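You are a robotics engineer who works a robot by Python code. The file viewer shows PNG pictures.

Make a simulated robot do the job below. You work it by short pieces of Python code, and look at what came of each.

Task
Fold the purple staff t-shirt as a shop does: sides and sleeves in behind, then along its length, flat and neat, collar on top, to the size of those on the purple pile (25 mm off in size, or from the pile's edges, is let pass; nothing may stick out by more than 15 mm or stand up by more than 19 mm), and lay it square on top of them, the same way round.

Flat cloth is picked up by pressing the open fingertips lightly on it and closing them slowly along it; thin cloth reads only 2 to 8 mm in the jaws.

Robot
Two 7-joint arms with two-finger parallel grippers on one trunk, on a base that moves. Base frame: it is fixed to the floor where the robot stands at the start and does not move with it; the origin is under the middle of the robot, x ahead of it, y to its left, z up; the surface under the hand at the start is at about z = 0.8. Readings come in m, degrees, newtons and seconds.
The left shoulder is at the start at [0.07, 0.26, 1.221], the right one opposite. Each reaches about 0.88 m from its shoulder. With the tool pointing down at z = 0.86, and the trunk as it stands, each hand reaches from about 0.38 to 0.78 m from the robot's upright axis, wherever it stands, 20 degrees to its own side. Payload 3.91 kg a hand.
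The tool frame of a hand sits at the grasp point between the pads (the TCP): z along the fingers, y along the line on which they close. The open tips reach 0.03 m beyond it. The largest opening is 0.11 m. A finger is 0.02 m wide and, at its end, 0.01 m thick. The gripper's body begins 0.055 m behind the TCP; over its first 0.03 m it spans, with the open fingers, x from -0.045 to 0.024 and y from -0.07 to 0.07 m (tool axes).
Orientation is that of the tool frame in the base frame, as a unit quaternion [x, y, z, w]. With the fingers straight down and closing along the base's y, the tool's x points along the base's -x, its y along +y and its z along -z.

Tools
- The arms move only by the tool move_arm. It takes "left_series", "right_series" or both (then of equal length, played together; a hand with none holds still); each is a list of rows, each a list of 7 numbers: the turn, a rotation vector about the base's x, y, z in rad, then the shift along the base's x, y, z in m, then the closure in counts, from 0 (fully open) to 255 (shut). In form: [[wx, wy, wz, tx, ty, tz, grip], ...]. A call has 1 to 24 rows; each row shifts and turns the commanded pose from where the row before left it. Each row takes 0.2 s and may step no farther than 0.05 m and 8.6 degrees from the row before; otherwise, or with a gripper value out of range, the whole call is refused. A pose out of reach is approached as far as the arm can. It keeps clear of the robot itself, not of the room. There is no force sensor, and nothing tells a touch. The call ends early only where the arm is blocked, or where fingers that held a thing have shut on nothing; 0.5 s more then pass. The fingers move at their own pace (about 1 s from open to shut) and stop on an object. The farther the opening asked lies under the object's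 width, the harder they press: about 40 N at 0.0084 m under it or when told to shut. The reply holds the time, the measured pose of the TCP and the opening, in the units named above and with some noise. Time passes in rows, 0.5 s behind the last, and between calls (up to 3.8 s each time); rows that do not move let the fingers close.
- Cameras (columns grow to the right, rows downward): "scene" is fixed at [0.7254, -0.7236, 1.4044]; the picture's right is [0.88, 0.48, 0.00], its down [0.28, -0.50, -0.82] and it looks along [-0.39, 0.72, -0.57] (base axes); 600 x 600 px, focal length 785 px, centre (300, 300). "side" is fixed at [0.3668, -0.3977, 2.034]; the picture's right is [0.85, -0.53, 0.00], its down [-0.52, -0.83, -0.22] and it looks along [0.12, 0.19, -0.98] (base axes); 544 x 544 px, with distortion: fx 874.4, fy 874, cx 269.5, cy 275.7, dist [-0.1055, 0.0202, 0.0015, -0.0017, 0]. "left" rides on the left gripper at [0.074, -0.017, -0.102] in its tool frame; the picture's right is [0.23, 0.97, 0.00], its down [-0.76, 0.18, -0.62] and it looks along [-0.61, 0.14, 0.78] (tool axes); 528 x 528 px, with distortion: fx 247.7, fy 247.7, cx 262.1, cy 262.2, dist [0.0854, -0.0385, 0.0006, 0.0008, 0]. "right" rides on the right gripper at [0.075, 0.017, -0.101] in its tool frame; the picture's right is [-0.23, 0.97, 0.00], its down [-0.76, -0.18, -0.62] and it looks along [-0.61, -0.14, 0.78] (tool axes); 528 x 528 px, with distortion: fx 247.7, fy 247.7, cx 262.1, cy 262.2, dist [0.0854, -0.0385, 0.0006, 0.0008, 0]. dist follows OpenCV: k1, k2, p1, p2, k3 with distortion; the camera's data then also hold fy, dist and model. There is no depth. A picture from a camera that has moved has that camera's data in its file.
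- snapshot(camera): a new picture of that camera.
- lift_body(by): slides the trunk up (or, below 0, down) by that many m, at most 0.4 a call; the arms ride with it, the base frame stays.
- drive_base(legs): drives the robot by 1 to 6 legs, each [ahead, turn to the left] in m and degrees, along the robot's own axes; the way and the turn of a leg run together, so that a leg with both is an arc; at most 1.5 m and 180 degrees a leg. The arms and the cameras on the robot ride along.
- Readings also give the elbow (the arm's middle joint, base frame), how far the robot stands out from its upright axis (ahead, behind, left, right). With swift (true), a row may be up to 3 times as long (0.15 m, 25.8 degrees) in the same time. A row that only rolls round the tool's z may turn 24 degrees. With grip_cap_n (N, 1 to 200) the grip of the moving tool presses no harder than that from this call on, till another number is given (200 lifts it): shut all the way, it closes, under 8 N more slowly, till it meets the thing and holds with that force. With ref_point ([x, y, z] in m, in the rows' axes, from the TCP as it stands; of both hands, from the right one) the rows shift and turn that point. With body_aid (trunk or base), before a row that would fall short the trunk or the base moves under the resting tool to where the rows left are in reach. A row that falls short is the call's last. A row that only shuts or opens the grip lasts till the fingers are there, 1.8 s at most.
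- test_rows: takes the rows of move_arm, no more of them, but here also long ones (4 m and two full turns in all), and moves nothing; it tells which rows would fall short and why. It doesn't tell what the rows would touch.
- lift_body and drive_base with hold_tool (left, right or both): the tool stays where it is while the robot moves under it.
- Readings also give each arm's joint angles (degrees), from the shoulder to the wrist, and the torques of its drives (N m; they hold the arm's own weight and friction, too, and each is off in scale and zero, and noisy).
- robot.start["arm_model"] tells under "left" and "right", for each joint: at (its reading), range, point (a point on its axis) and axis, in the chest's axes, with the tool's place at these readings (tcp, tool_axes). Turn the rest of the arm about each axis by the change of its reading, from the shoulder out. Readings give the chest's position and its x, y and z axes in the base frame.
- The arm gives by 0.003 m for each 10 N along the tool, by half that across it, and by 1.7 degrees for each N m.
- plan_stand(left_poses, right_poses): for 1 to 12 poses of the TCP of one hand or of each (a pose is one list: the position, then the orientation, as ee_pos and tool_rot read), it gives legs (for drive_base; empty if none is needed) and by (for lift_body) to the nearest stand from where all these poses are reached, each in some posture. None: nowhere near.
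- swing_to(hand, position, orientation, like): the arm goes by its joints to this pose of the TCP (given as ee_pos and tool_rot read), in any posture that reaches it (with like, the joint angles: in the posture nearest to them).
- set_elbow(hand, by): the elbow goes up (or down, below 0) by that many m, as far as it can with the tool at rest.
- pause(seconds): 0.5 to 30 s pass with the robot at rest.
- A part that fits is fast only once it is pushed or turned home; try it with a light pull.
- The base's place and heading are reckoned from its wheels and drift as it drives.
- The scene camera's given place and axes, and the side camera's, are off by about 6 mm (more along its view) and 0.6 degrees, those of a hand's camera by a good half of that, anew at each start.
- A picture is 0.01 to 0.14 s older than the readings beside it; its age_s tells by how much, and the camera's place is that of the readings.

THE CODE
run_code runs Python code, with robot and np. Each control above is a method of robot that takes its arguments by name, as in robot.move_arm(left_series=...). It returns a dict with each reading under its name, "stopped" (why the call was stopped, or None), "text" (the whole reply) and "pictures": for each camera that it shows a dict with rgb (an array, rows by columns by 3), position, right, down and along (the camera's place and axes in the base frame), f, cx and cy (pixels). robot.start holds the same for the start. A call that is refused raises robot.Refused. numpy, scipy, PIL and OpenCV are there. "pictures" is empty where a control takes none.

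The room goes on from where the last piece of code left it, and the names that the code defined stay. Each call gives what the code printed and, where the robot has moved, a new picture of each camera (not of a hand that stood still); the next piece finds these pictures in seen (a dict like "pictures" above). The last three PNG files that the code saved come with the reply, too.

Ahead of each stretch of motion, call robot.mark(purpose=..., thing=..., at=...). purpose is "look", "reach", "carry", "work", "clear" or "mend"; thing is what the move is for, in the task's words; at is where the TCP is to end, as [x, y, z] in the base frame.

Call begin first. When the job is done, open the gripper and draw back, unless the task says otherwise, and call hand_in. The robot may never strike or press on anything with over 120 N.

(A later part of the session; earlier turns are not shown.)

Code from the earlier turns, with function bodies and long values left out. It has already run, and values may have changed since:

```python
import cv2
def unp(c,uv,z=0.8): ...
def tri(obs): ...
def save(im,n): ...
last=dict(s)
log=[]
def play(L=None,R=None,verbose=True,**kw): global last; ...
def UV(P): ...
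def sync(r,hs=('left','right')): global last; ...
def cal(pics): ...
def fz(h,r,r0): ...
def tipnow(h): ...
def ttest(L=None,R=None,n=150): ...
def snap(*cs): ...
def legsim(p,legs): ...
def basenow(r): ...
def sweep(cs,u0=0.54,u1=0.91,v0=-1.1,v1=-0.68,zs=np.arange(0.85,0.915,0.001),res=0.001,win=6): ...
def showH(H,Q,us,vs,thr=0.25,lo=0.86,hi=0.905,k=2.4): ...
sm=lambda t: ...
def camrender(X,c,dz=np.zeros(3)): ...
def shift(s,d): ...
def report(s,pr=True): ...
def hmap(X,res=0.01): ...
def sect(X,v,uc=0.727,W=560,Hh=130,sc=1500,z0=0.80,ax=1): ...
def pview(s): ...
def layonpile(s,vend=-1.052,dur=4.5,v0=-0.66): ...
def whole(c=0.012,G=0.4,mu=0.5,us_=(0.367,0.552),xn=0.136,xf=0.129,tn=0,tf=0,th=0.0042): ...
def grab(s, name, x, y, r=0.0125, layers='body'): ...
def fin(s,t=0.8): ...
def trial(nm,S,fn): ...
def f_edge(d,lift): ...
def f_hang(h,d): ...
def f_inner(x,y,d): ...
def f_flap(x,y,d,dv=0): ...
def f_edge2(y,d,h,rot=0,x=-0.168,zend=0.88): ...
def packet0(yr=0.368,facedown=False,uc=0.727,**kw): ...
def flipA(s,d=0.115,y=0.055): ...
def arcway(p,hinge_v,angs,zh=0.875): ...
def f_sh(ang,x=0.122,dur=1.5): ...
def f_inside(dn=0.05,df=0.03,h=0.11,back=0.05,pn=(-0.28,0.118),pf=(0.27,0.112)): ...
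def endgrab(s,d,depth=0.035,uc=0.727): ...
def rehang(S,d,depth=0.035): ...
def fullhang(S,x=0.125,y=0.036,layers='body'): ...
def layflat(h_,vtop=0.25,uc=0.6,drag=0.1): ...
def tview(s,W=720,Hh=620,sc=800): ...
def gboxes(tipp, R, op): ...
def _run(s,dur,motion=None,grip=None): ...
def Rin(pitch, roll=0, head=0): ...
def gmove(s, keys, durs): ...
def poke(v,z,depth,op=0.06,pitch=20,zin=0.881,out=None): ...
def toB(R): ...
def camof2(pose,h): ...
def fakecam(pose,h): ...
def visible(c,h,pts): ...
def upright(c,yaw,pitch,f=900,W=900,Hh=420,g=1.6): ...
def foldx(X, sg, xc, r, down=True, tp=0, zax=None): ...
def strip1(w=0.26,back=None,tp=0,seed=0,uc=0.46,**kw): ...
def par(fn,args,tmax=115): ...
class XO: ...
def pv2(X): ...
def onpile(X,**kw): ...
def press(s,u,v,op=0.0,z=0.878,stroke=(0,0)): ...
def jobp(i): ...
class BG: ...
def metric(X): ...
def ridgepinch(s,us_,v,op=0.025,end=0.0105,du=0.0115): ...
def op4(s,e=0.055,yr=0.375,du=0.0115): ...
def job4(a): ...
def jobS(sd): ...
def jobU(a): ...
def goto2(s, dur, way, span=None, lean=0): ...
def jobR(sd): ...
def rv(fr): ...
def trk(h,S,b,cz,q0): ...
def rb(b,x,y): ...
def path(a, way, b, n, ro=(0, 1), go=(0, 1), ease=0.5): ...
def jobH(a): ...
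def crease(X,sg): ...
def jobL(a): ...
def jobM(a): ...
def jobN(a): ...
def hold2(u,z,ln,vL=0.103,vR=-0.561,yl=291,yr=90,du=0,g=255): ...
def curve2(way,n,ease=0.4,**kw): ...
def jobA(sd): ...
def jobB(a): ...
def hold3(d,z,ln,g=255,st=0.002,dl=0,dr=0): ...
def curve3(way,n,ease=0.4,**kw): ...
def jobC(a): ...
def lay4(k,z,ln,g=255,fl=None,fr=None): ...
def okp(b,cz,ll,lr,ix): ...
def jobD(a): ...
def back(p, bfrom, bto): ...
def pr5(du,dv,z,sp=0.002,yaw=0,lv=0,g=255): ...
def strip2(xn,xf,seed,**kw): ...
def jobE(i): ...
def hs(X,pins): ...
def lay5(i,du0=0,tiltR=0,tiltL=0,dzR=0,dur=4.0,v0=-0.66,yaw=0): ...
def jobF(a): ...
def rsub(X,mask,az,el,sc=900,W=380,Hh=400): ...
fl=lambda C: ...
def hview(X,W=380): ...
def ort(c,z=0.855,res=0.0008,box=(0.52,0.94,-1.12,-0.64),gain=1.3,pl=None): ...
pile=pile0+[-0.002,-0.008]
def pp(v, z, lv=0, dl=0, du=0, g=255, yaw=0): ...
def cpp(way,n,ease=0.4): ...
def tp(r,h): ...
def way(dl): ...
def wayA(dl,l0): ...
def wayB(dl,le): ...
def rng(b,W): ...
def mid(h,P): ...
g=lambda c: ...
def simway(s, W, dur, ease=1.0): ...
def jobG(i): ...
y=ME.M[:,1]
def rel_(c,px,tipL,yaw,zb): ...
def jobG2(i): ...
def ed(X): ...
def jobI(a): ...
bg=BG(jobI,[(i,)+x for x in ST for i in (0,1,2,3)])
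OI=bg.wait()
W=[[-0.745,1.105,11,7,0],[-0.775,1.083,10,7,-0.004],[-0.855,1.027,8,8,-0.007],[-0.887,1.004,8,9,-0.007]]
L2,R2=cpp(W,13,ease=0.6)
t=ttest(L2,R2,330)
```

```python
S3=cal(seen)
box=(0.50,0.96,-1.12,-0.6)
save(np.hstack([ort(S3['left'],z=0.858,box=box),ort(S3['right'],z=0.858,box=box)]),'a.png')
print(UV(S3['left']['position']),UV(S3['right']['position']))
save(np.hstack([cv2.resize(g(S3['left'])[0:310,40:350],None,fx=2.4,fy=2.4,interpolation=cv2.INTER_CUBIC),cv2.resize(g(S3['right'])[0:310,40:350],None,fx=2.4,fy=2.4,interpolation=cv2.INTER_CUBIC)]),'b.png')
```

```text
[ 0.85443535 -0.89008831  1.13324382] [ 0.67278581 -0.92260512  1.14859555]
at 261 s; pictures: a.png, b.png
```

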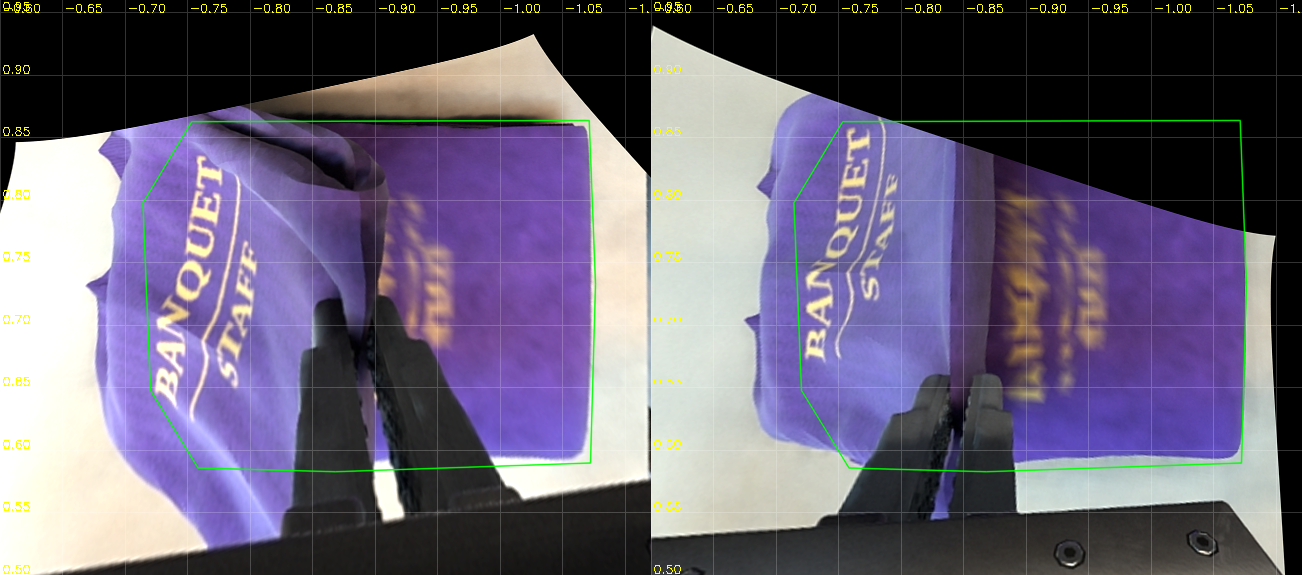

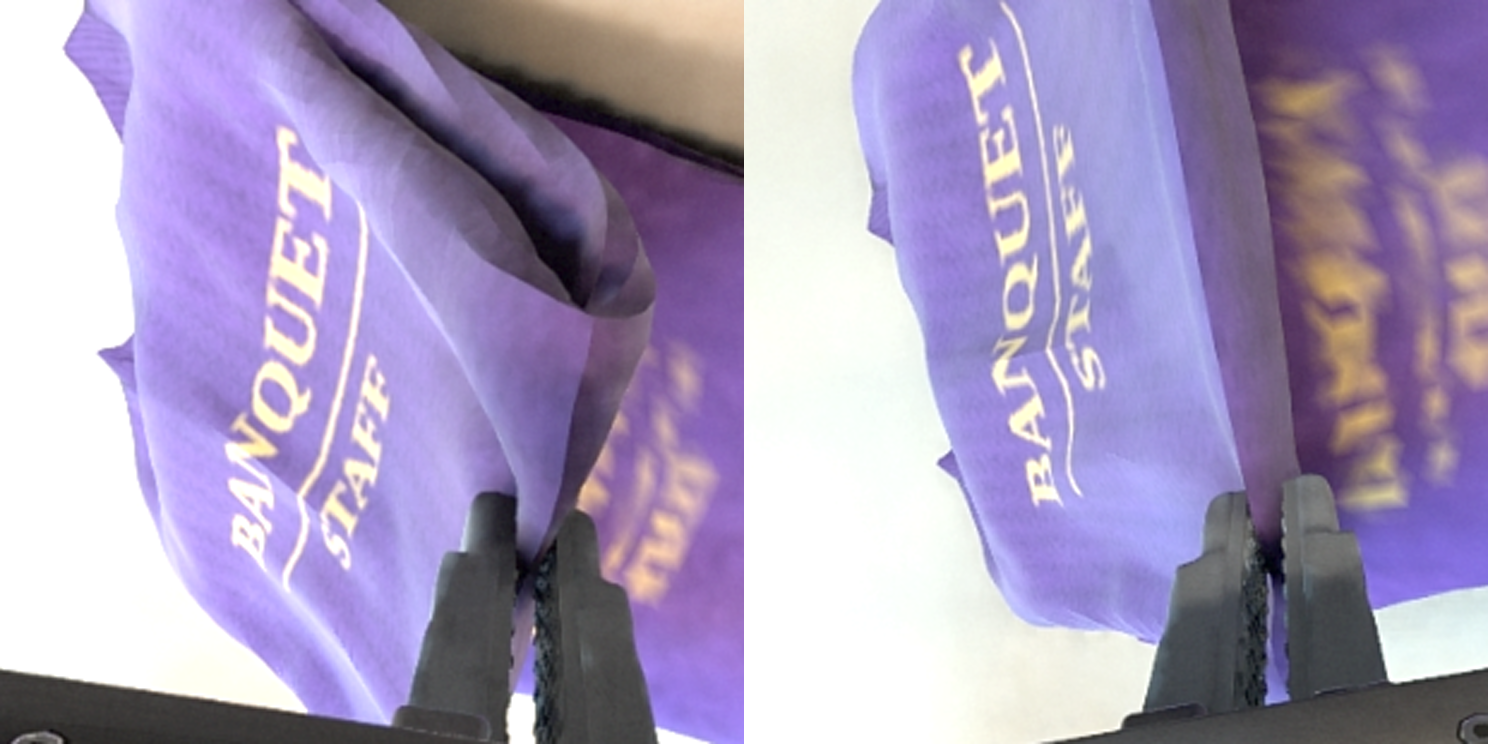

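```python
def t2(a,b,S_=None):
    S_=S_ or S3
    P_,e=tri([(S_['left'],np.array([40+a[0]/2.4,a[1]/2.4])),(S_['right'],np.array([40+(b[0]-744)/2.4,b[1]/2.4]))]); return UV(P_).round(3),e
print('far tip',t2((64,47),(868,230)))
print('near tip',t2((97,352),(937,463)))
print('line near end',t2((285,588),(1081,496)))
print('B foot',t2((258,557),(1055,503)))
print('T top',t2((280,127),(961,55)))
print('S',t2((345,567),(1098,390)))
print('kink',t2((302,495),(1050,350)))
for c,px in ((S3['right'],(40+(1040-744)/2.4,627/2.4)),(S3['right'],(40+(1140-744)/2.4,640/2.4)),(S3['left'],(40+300/2.4,710/2.4)),(S3['left'],(40+190/2.4,595/2.4))):
    print([UV(unp(c,np.array([px]),z))[0].round(3).tolist() for z in (0.87,0.89,0.91,0.93)])
ims=[np.vstack([camrender(o[2],S3['left'])[0:310,40:350],camrender(o[2],S3['right'])[0:310,40:350]]) for o in OI[4:8]]
save(np.hstack([np.vstack([g(S3['left'])[0:310,40:350],g(S3['right'])[0:310,40:350]])]+ims),'a.png')
for o in OI[4:8]: print(ed(o[2]), o[2][np.argsort(y)[:2],2].round(3))
```

```text
far tip (array([ 0.837, -0.636,  0.8  ]), [array([1.1, 0.1]), array([-0.8,  0.1])])
near tip (array([ 0.71 , -0.629,  0.806]), [array([1.3, 0. ]), array([-1. ,  0.2])])
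line near end (array([ 0.673, -0.783,  0.915]), [array([ 1.5, -0.1]), array([-1.5,  0.5])])
B foot (array([ 0.672, -0.761,  0.898]), [array([ 0.4, -0. ]), array([-0.4,  0.1])])
T top (array([ 0.838, -0.774,  0.887]), [array([1.3, 0.2]), array([-1. ,  0.3])])
S (array([ 0.707, -0.816,  0.934]), [array([-0.4,  0.1]), array([ 0.5, -0.1])])
kink (array([ 0.726, -0.793,  0.921]), [array([ 0.6, -0. ]), array([-0.6,  0.2])])
[[0.61, -0.711, 0.87], [0.614, -0.726, 0.89], [0.619, -0.741, 0.91], [0.623, -0.757, 0.93]]
[[0.595, -0.767, 0.87], [0.6, -0.778, 0.89], [0.606, -0.79, 0.91], [0.611, -0.801, 0.93]]
[[0.536, -0.767, 0.87], [0.56, -0.776, 0.89], [0.585, -0.786, 0.91], [0.609, -0.795, 0.93]]
[[0.61, -0.703, 0.87], [0.629, -0.718, 0.89], [0.647, -0.732, 0.91], [0.666, -0.746, 0.93]]
596/868 590/863 590/841 621/864 618/881 tips [[0.818, -0.627], [0.677, -0.614]] [0.802 0.802]
598/864 593/862 586/840 607/859 615/878 tips [[0.801, -0.632], [0.676, -0.618]] [0.802 0.802]
595/860 590/858 588/841 610/862 613/867 tips [[0.814, -0.619], [0.668, -0.612]] [0.802 0.802]
589/870 589/869 587/840 597/865 602/877 tips [[0.82, -0.625], [0.665, -0.617]] [0.802 0.802]
at 261 s; pictures: a.png
```

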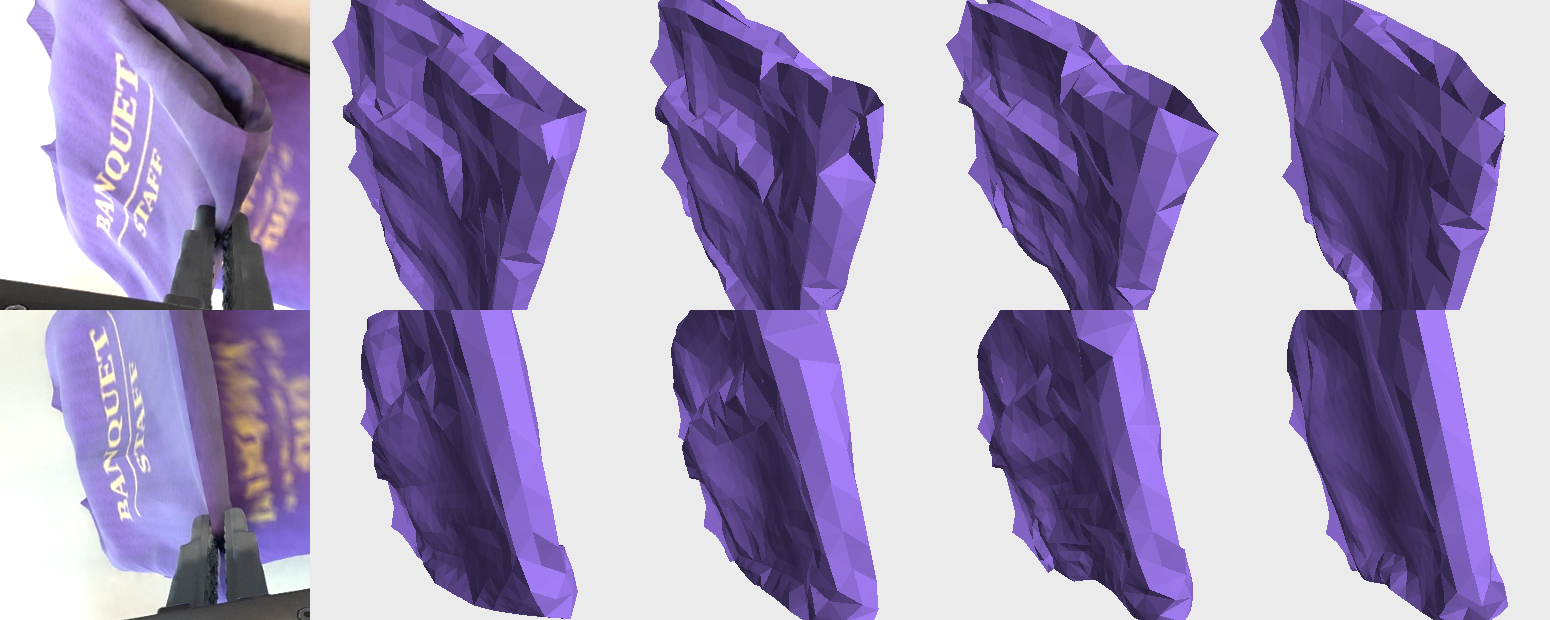

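```python
b1=basenow(last); qL=last['left_joint angles']; qR=last['right_joint angles']
WB=[[-0.887,1.004,8,9,-0.007],[-0.91,0.987,8.5,9,-0.012],[-0.968,0.94,10,9,-0.014],[-1.023,0.893,12,9,-0.009],[-1.05,0.875,13,9,-0.006],[-1.062,0.87,13,9,-0.006]]
for leg in ([0.003,-25],[0.003,-26.5],[0.003,-28],[0.003,-29.5]):
    b=legsim(b1,[leg]); print(leg,b.round(3),rng(b,WB), np.hypot(b[0]-0.305,b[1]+1.104).round(3))
```

```text
[0.003, -25] [  0.194  -0.78  -37.171] ['23 20 10 -3 X1 X8', '-18 -14 -5 2 6 7'] 0.343
[0.003, -26.5] [  0.194  -0.78  -38.671] ['26 22 12 0 -9 X3', '-19 -15 -7 1 4 5'] 0.342
[0.003, -28] [  0.194  -0.78  -40.171] ['28 25 15 3 -5 -9', '-20 -16 -8 -1 2 3'] 0.342
[0.003, -29.5] [  0.194  -0.78  -41.671] ['30 27 17 6 -2 -6', '-20 -17 -9 -2 1 2'] 0.342
at 261 s; pictures: none, as the robot has not moved
```

```python
print(log[31]['right_joint angles'],log[31]['left_joint angles'])
robot.mark(purpose='carry',thing='purple staff t-shirt',at=[float(x) for x in pp(-1.057,0.87,13,9,-0.006)[0][0]])
r=robot.drive_base(legs=[[0.003,-27]],hold_tool='both'); sync(r); print(r['stopped'],basenow(r),tipnow('left'),tipnow('right'),r['left_joint angles'],r['right_joint angles'],r['left_width'],r['right_width']); print(r['text'][:200])
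S4=snap('left','right')
box=(0.50,0.96,-1.12,-0.6)
save(np.hstack([ort(S4['left'],z=0.858,box=box),ort(S4['right'],z=0.858,box=box)]),'a.png')
```

```text
[104.8, -21.9, -105.9, 71.2, -44.1, 39.1, -19.8] [122.9, 40.6, -131.2, 103.1, -72.0, 18.3, 7.2]
None [  0.19409945  -0.77958836 -39.16703975] [ 0.7845704  -0.88651099  1.00397523] [ 0.65812306 -0.88645862  1.00364715] [117.4, 27.1, -129.6, 99.3, -68.4, 22.1, 15.0] [114.2, -20.9, -110.9, 94.0, -46.9, 0.0, -8.9] 0.0069 0.0069
time_s: 266.1
left_ee_pos: [0.4634, -1.0927, 1.0337]
left_tool_rot: [0.985, -0.16, 0.01, -0.067]
left_width: 0.0069
left_joint angles: [117.4, 27.1, -129.6, 99.3, -68.4, 22.1, 15.0]
left_joint torques
at 266 s; pictures: scene, side, a.png
```

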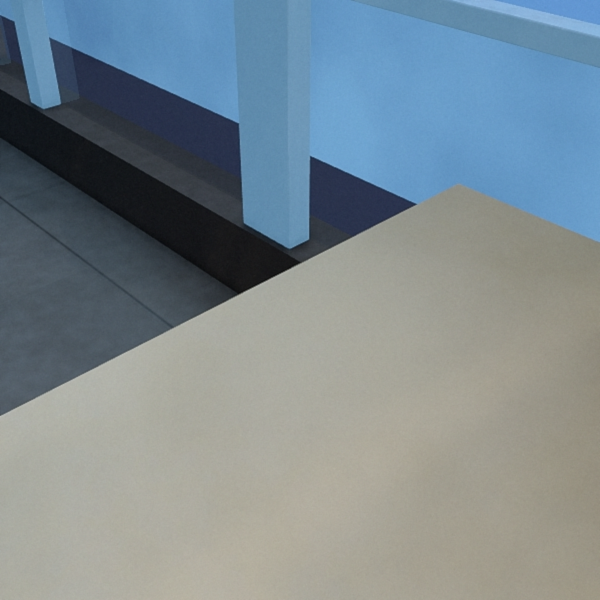

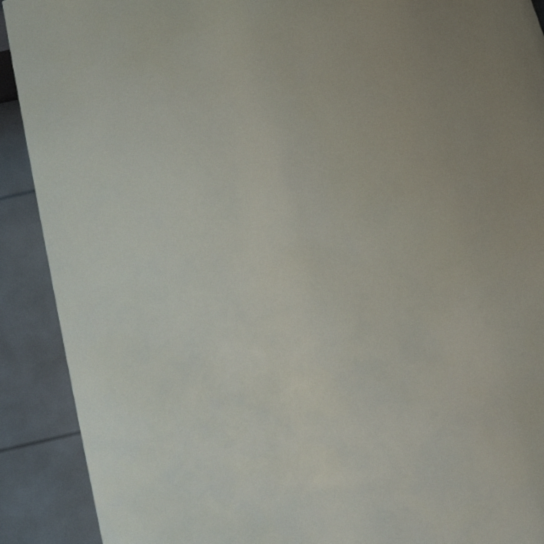

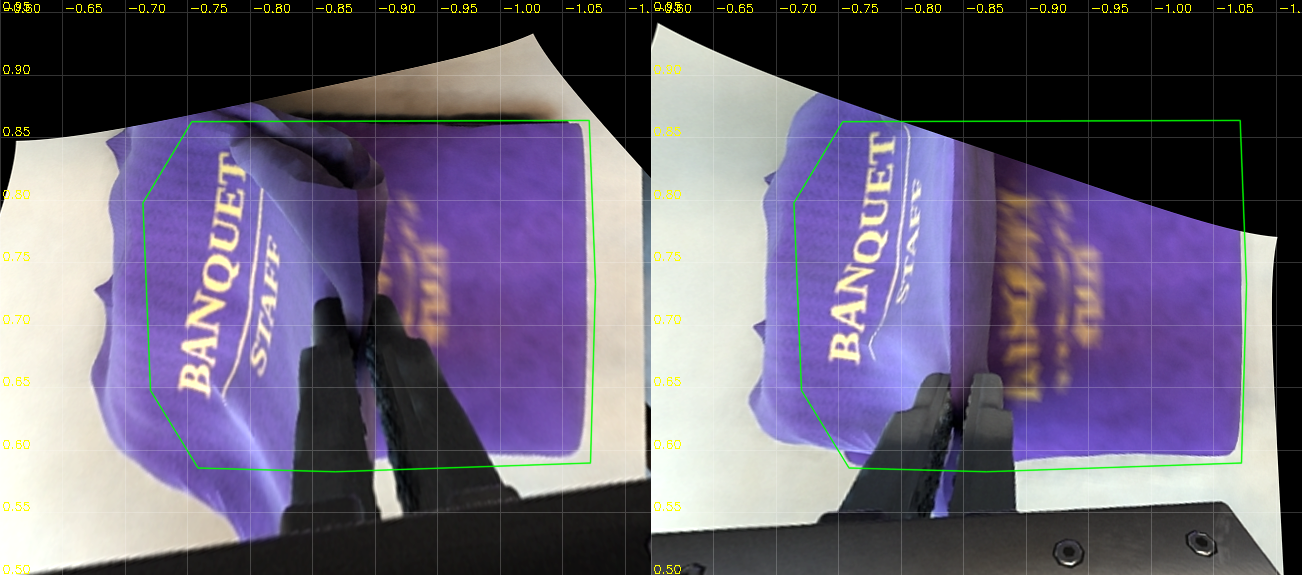

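```python
pile=pile+[0.002,0.003]
W=[[-0.8865,1.004,8,9,-0.007],[-0.91,0.987,8.5,9,-0.011],[-0.968,0.94,10,9,-0.013],[-1.022,0.893,12,9,-0.008],[-1.036,0.883,12.5,9,-0.006]]
L2,R2=cpp(W,16,ease=0.6)
Le,Re=pp(-1.056,0.870,13,9,-0.005)
t=ttest(L2+[Le],R2+[Re],330); print(t)
if t=='ok':
    r=play(L2,R2)
    S5=snap('left','right')
    box=(0.50,0.96,-1.12,-0.6)
    save(np.hstack([ort(S5['left'],z=0.866,box=box),ort(S5['right'],z=0.866,box=box)]),'a.png')
```

```text
ok
t 269.9
left [0.4149, -1.2365, 0.9129] err [-0.0009  0.0005  0.0006] ang 0.3 w 0.007 q [95.3, -2.9, -136.5, 50.7, -68.2, 33.5, 3.1] tq [25.24, 0.54, 3.13, -5.52, -0.58, -0.13, 0.07]
right [0.2857, -1.1933, 0.9111] err [-0.     -0.0001  0.0004] ang 0.2 w 0.007 q [98.3, -3.5, -125.5, 90.9, -31.6, -3.8, -31.8] tq [14.9, 1.31, 5.37, -2.05, 0.35, -0.33, 0.12]
at 270 s; pictures: scene, right, left, side, a.png
```

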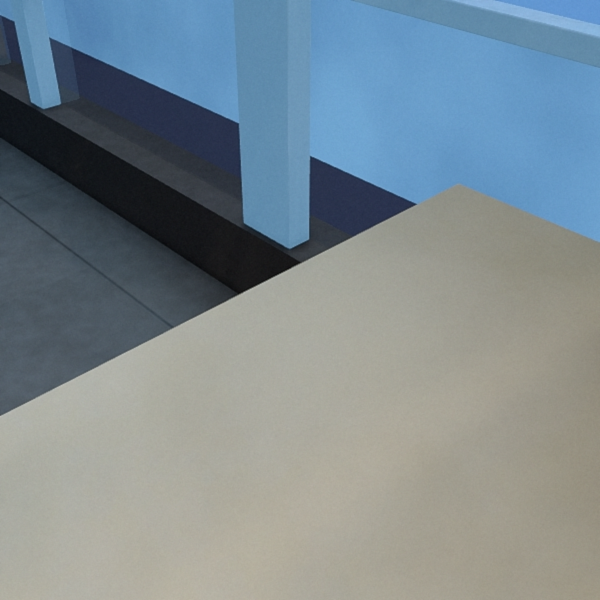

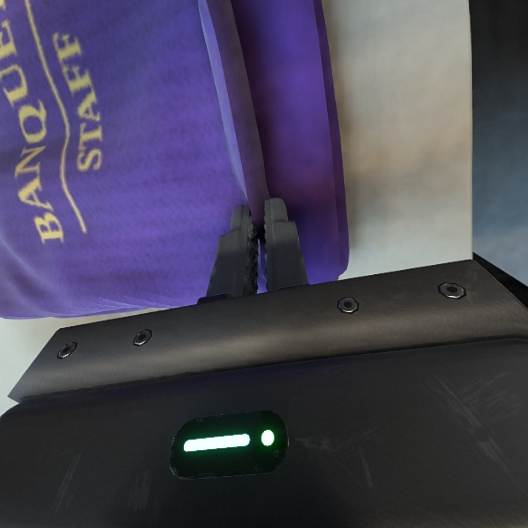

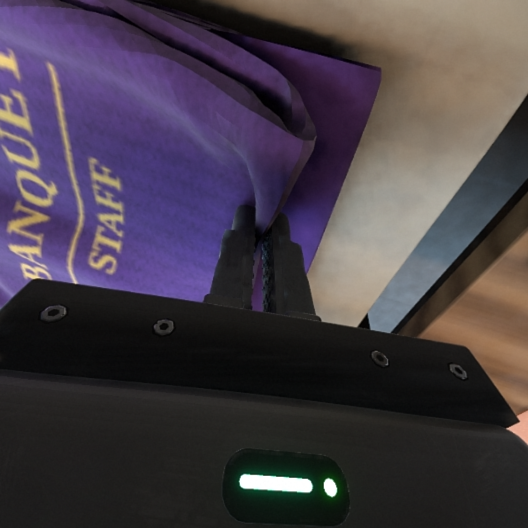

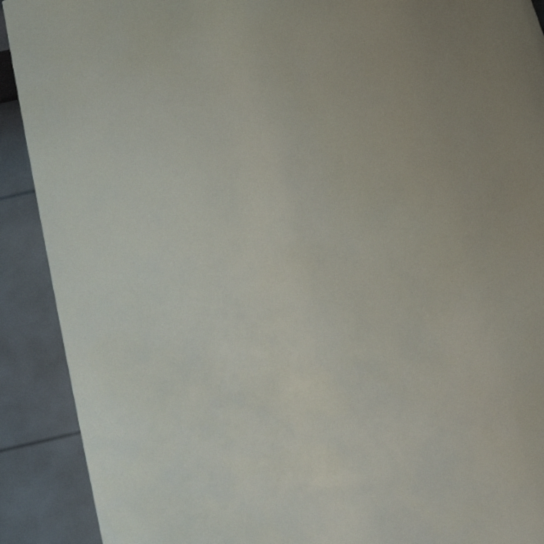

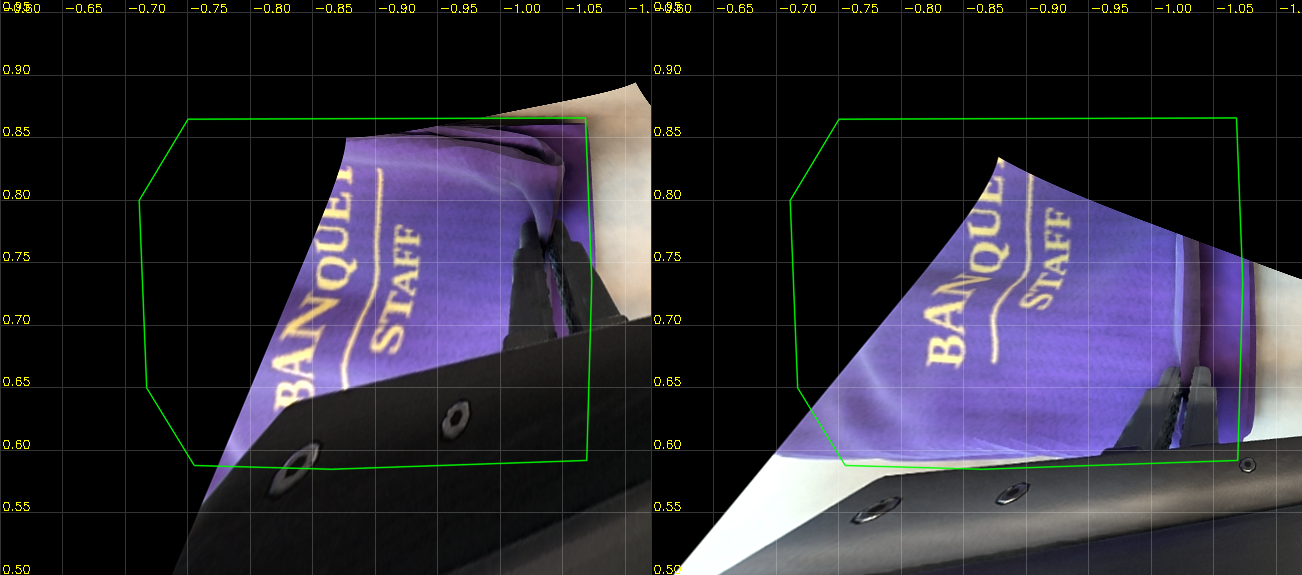

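```python
print(UV(S5['left']['position']),UV(S5['right']['position']))
save(np.hstack([cv2.resize(g(S5['left'])[0:330,0:330],None,fx=2.3,fy=2.3,interpolation=cv2.INTER_CUBIC),cv2.resize(g(S5['right'])[0:330,0:330],None,fx=2.3,fy=2.3,interpolation=cv2.INTER_CUBIC)]),'a.png')
H,Q,us,vs,vol=sweep([S5['left'],S5['right']],zs=np.arange(0.85,0.93,0.001))
save(showH(H,Q,us,vs,0.3,0.86,0.915,2.0),'b.png')
```

```text
[ 0.85333697 -1.04900527  1.01239827] [ 0.67408263 -1.0835317   1.02506274]
at 270 s; pictures: a.png, b.png
```

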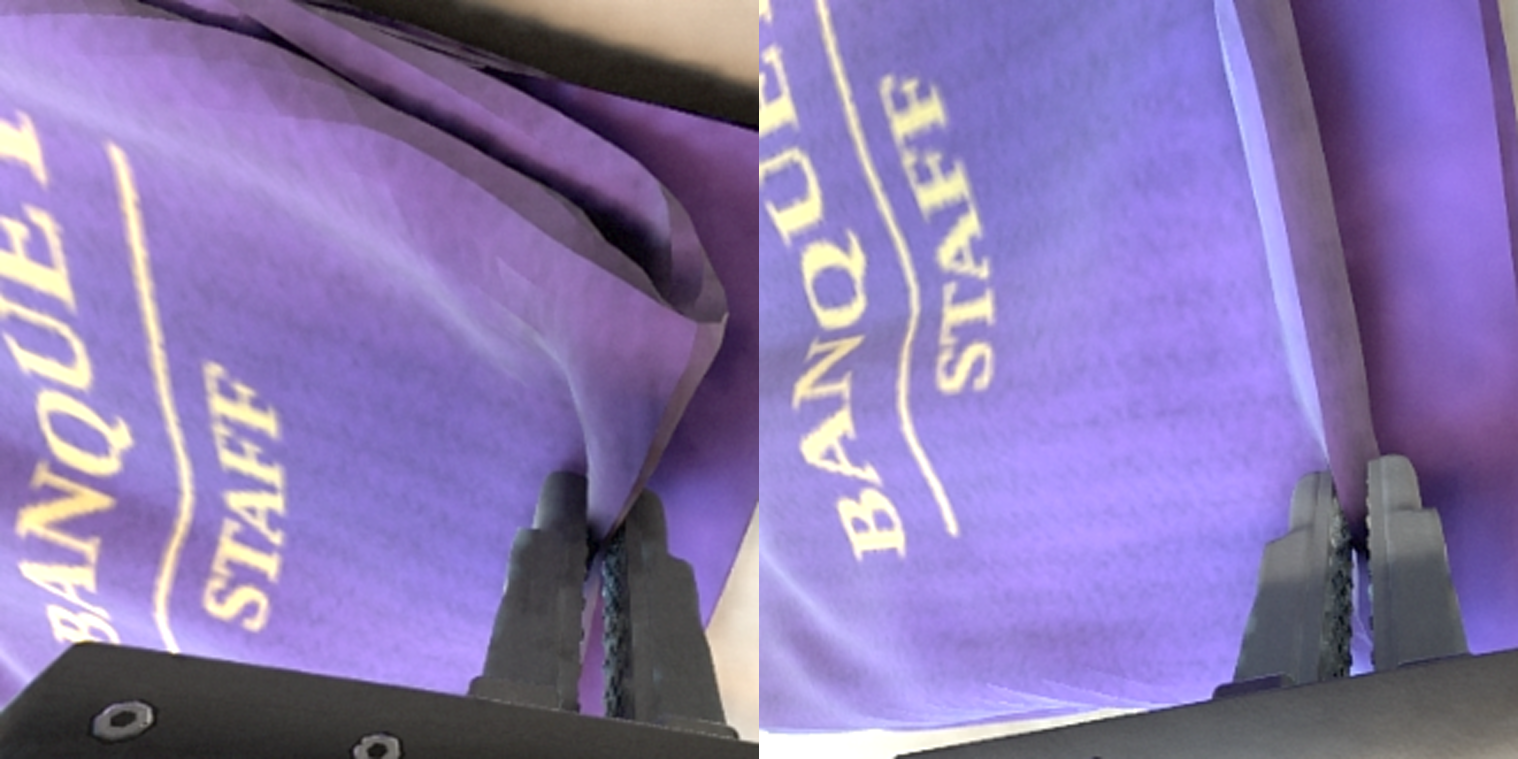

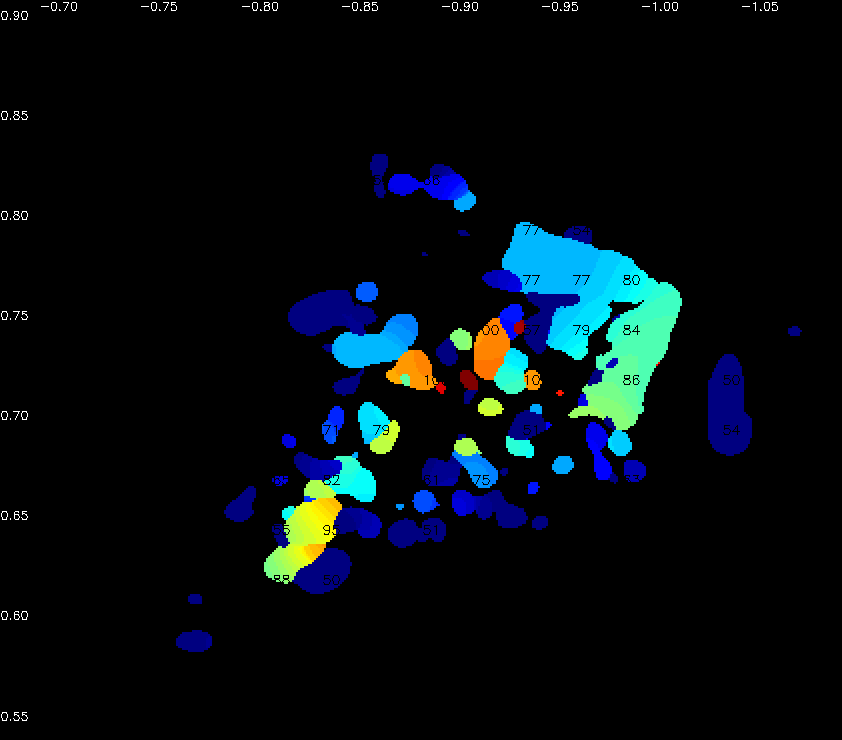

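```python
def t3(a,b):
    P_,e=tri([(S5['left'],np.array(a)/2.3),(S5['right'],np.array([b[0]-759,b[1]])/2.3)]); return UV(P_).round(3).tolist(),np.abs(e).max()
print('line near end',t3((176,652),(954,534)))
print('S bottom',t3((255,628),(985,385)))
print('S top',t3((208,605),(940,385)))
print('F end top',t3((208,368),(882,80)))
print('Q tail',t3((130,445),(852,235)))
print('A apex',t3((22,575),(803,460)))
print('N top left',t3((20,528),(797,405)))
print('N top right',t3((38,465),(808,345)))
print('B top',t3((52,612),(840,510)))
# line: epipolar match
lL=np.array([(112,148),(125,190),(140,265),(155,350),(170,410),(183,460),(187,495),(178,540),(167,580),(161,612),(167,635),(176,652)])/2.3
lR=(np.array([(822,0),(838,70),(860,145),(885,210),(905,255),(914,290),(912,325),(904,370),(903,410),(912,445),(935,490),(954,534)])-[759,0])/2.3
d=np.vstack([np.linspace(lR[i],lR[i+1],30) for i in range(len(lR)-1)])
for p in lL:
    o=[tri([(S5['left'],p),(S5['right'],q)]) for q in d]; k=np.argmin([np.abs(x[1]).sum() for x in o]); print(UV(o[k][0]).round(3),np.abs(o[k][1]).max())
```

```text
line near end ([0.67, -0.895, 0.881], np.float64(0.5))
S bottom ([0.707, -0.938, 0.89], np.float64(1.0))
S top ([0.711, -0.922, 0.889], np.float64(0.8))
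F end top ([0.785, -0.929, 0.878], np.float64(1.8))
Q tail ([0.756, -0.902, 0.881], np.float64(1.5))
A apex ([0.701, -0.861, 0.893], np.float64(1.1))
N top left ([0.718, -0.862, 0.889], np.float64(1.4))
N top right ([0.736, -0.864, 0.879], np.float64(0.6))
B top ([0.685, -0.863, 0.891], np.float64(1.1))
[ 0.822 -0.889  0.853] 0.0
[ 0.816 -0.9    0.862] 0.0
[ 0.801 -0.904  0.867] 0.0
[ 0.779 -0.902  0.867] 0.0
[ 0.758 -0.895  0.86 ] 0.0
[ 0.747 -0.904  0.868] 0.0
[ 0.739 -0.908  0.874] 0.0
[ 0.726 -0.908  0.881] 0.1
[ 0.714 -0.907  0.887] 0.1
[ 0.699 -0.903  0.888] 0.0
[ 0.674 -0.89   0.878] 0.0
[ 0.682 -0.905  0.889] 0.0
at 270 s; pictures: none, as the robot has not moved
```

```python
W=[[-1.036,0.883,12.5,9,-0.006],[-1.049,0.876,13,9,-0.0045],[-1.056,0.8715,13.5,9,-0.004]]
La,Ra=cpp(W,4,ease=0.6)
o=pp(-1.056,0.8715,13.5,9,-0.004,205); Lb,Rb=[o[0]],[o[1]]
Wc=[[-1.056,0.8715,13.5,9,-0.004,205],[-1.059,0.89,13,9,-0.004,195],[-1.058,0.915,12,9,-0.004,170],[-1.03,0.98,10,9,-0.002,150],[-0.94,1.06,6,9,0,150]]
Lc,Rc=cpp(Wc,15,ease=0.8)
t=ttest(La+Lb+Lc,Ra+Rb+Rc,400); print(t)
if t=='ok':
    robot.mark(purpose='carry',thing='purple staff t-shirt',at=[float(x) for x in La[-1][0]])
    r0=last; r=play(La,Ra); print(fz('left',r,r0),fz('right',r,r0))
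    robot.mark(purpose='clear',thing='purple staff t-shirt',at=[float(x) for x in Lc[-1][0]])
    r=play(Lb+Lc,Rb+Rc)
    S6=snap('left','right')
    box=(0.50,0.96,-1.12,-0.6)
    save(np.hstack([ort(S6['left'],z=0.87,box=box),ort(S6['right'],z=0.87,box=box)]),'a.png')
```

```text
ok
t 271.3
left [0.4112, -1.2551, 0.9032] err [-0.      0.002   0.0025] ang 0.3 w 0.0074 q [90.1, -11.4, -146.7, 33.2, -69.8, 45.1, -3.5] tq [24.9, -0.63, 1.24, -7.1, 0.45, -0.09, 0.11]
right [0.281, -1.2118, 0.9015] err [-0.0002  0.0015  0.0025] ang 0.5 w 0.0083 q [95.0, 0.1, -123.1, 88.7, -32.5, -3.0, -37.2] tq [14.83, 2.75, 3.77, -3.18, -0.24, -0.53, -0.08]
(array([-3.9,  0.7,  2.4]), 0.2) (array([-2. ,  1.6,  2. ]), 2.6)
t 275.5
left [0.453, -1.145, 1.0899] err [ 0.0001 -0.0004  0.0001] ang 0.2 w 0.0464 q [120.1, 20.6, -126.5, 88.2, -72.9, 30.0, 10.3] tq [22.13, -1.06, 5.58, -5.39, -0.49, 0.07, 0.03]
right [0.3229, -1.1012, 1.0879] err [ 0.0002 -0.0001 -0.0003] ang 0.4 w 0.0461 q [118.2, -13.4, -107.5, 94.4, -50.4, 6.2, -14.8] tq [12.98, 6.99, 5.25, -5.3, 0.43, -0.42, 0.08]
at 276 s; pictures: scene, right, left, side, a.png
```

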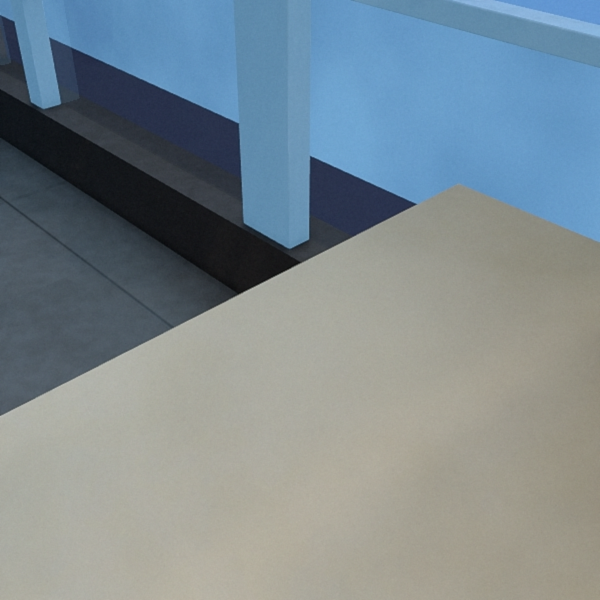

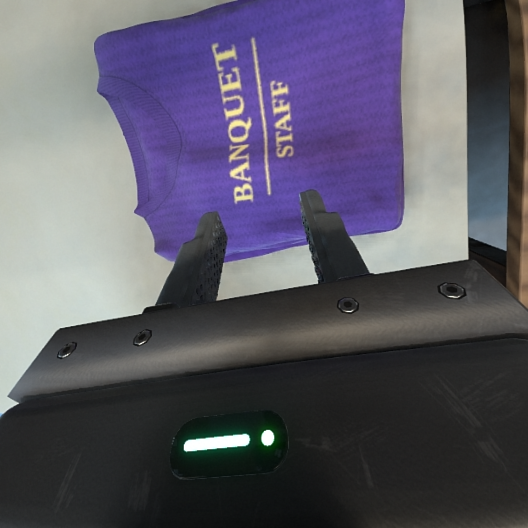

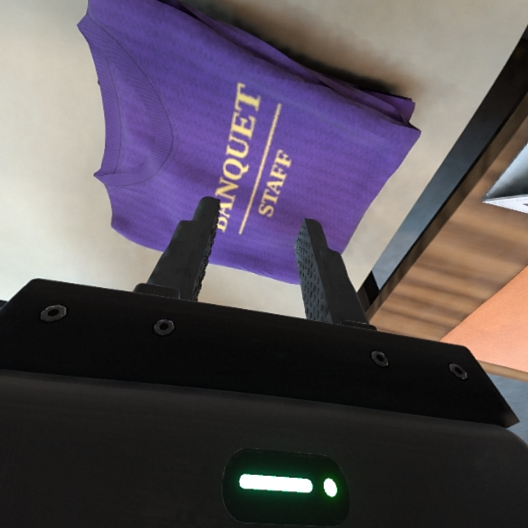

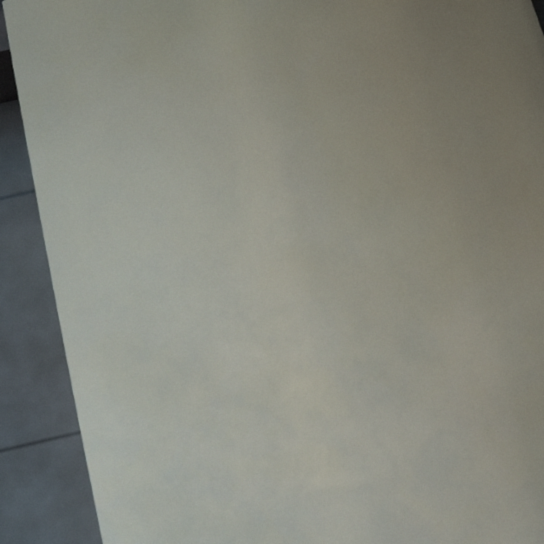

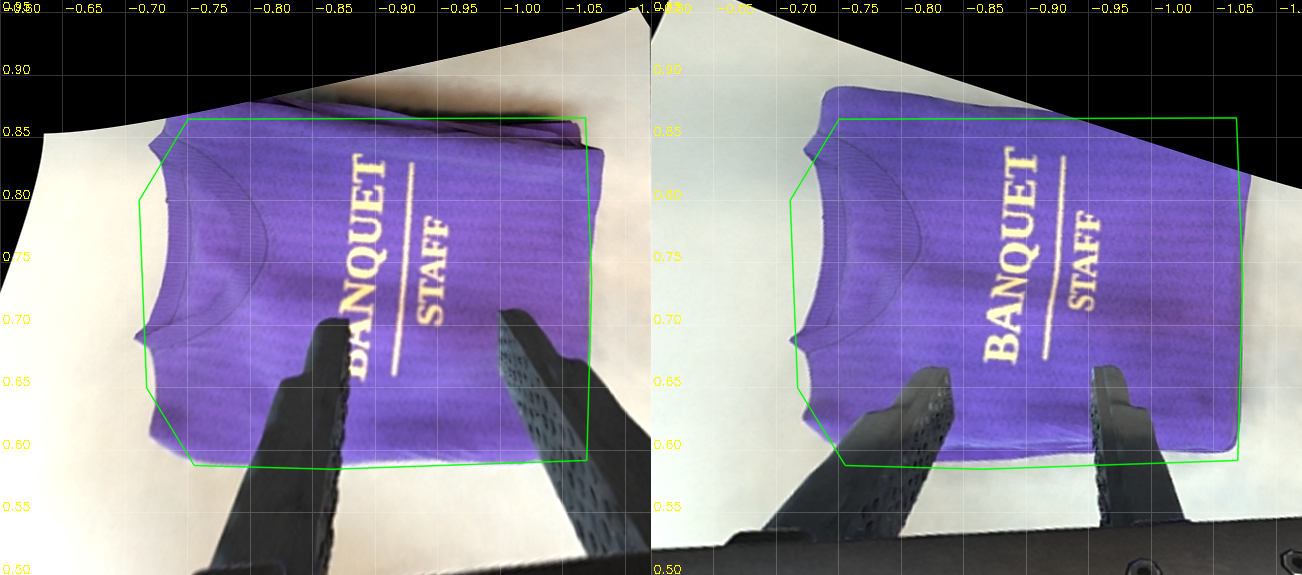

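```python
def avgsnap(cs,n=4):
    o=[snap(*cs) for _ in range(n)]; out={}
    for c in cs:
        d=dict(o[-1][c]); d['rgb']=np.mean([x[c]['rgb'].astype(float) for x in o],0).round().astype(np.uint8)
        for k in ('position','right','down','along'): d[k]=np.mean([x[c][k] for x in o],0)
        out[c]=d
    return out
S6=avgsnap(('left','right'),4)
print(UV(S6['left']['position']),UV(S6['right']['position']))
H,Q,us,vs,vol=sweep([S6['left'],S6['right']],zs=np.arange(0.85,0.92,0.001))
save(showH(H,Q,us,vs,0.25,0.86,0.905,2.2),'b.png')
save(cv2.resize(g(S6['left'])[0:300,60:440],None,fx=3.4,fy=3.4,interpolation=cv2.INTER_CUBIC),'a.png')
save(cv2.resize(g(S6['right'])[0:300,60:440],None,fx=3.4,fy=3.4,interpolation=cv2.INTER_CUBIC),'c.png')
```

```text
[ 0.8607118  -0.9397332   1.18961339] [ 0.67975616 -0.972671    1.20573932]
at 276 s; pictures: b.png, a.png, c.png
```

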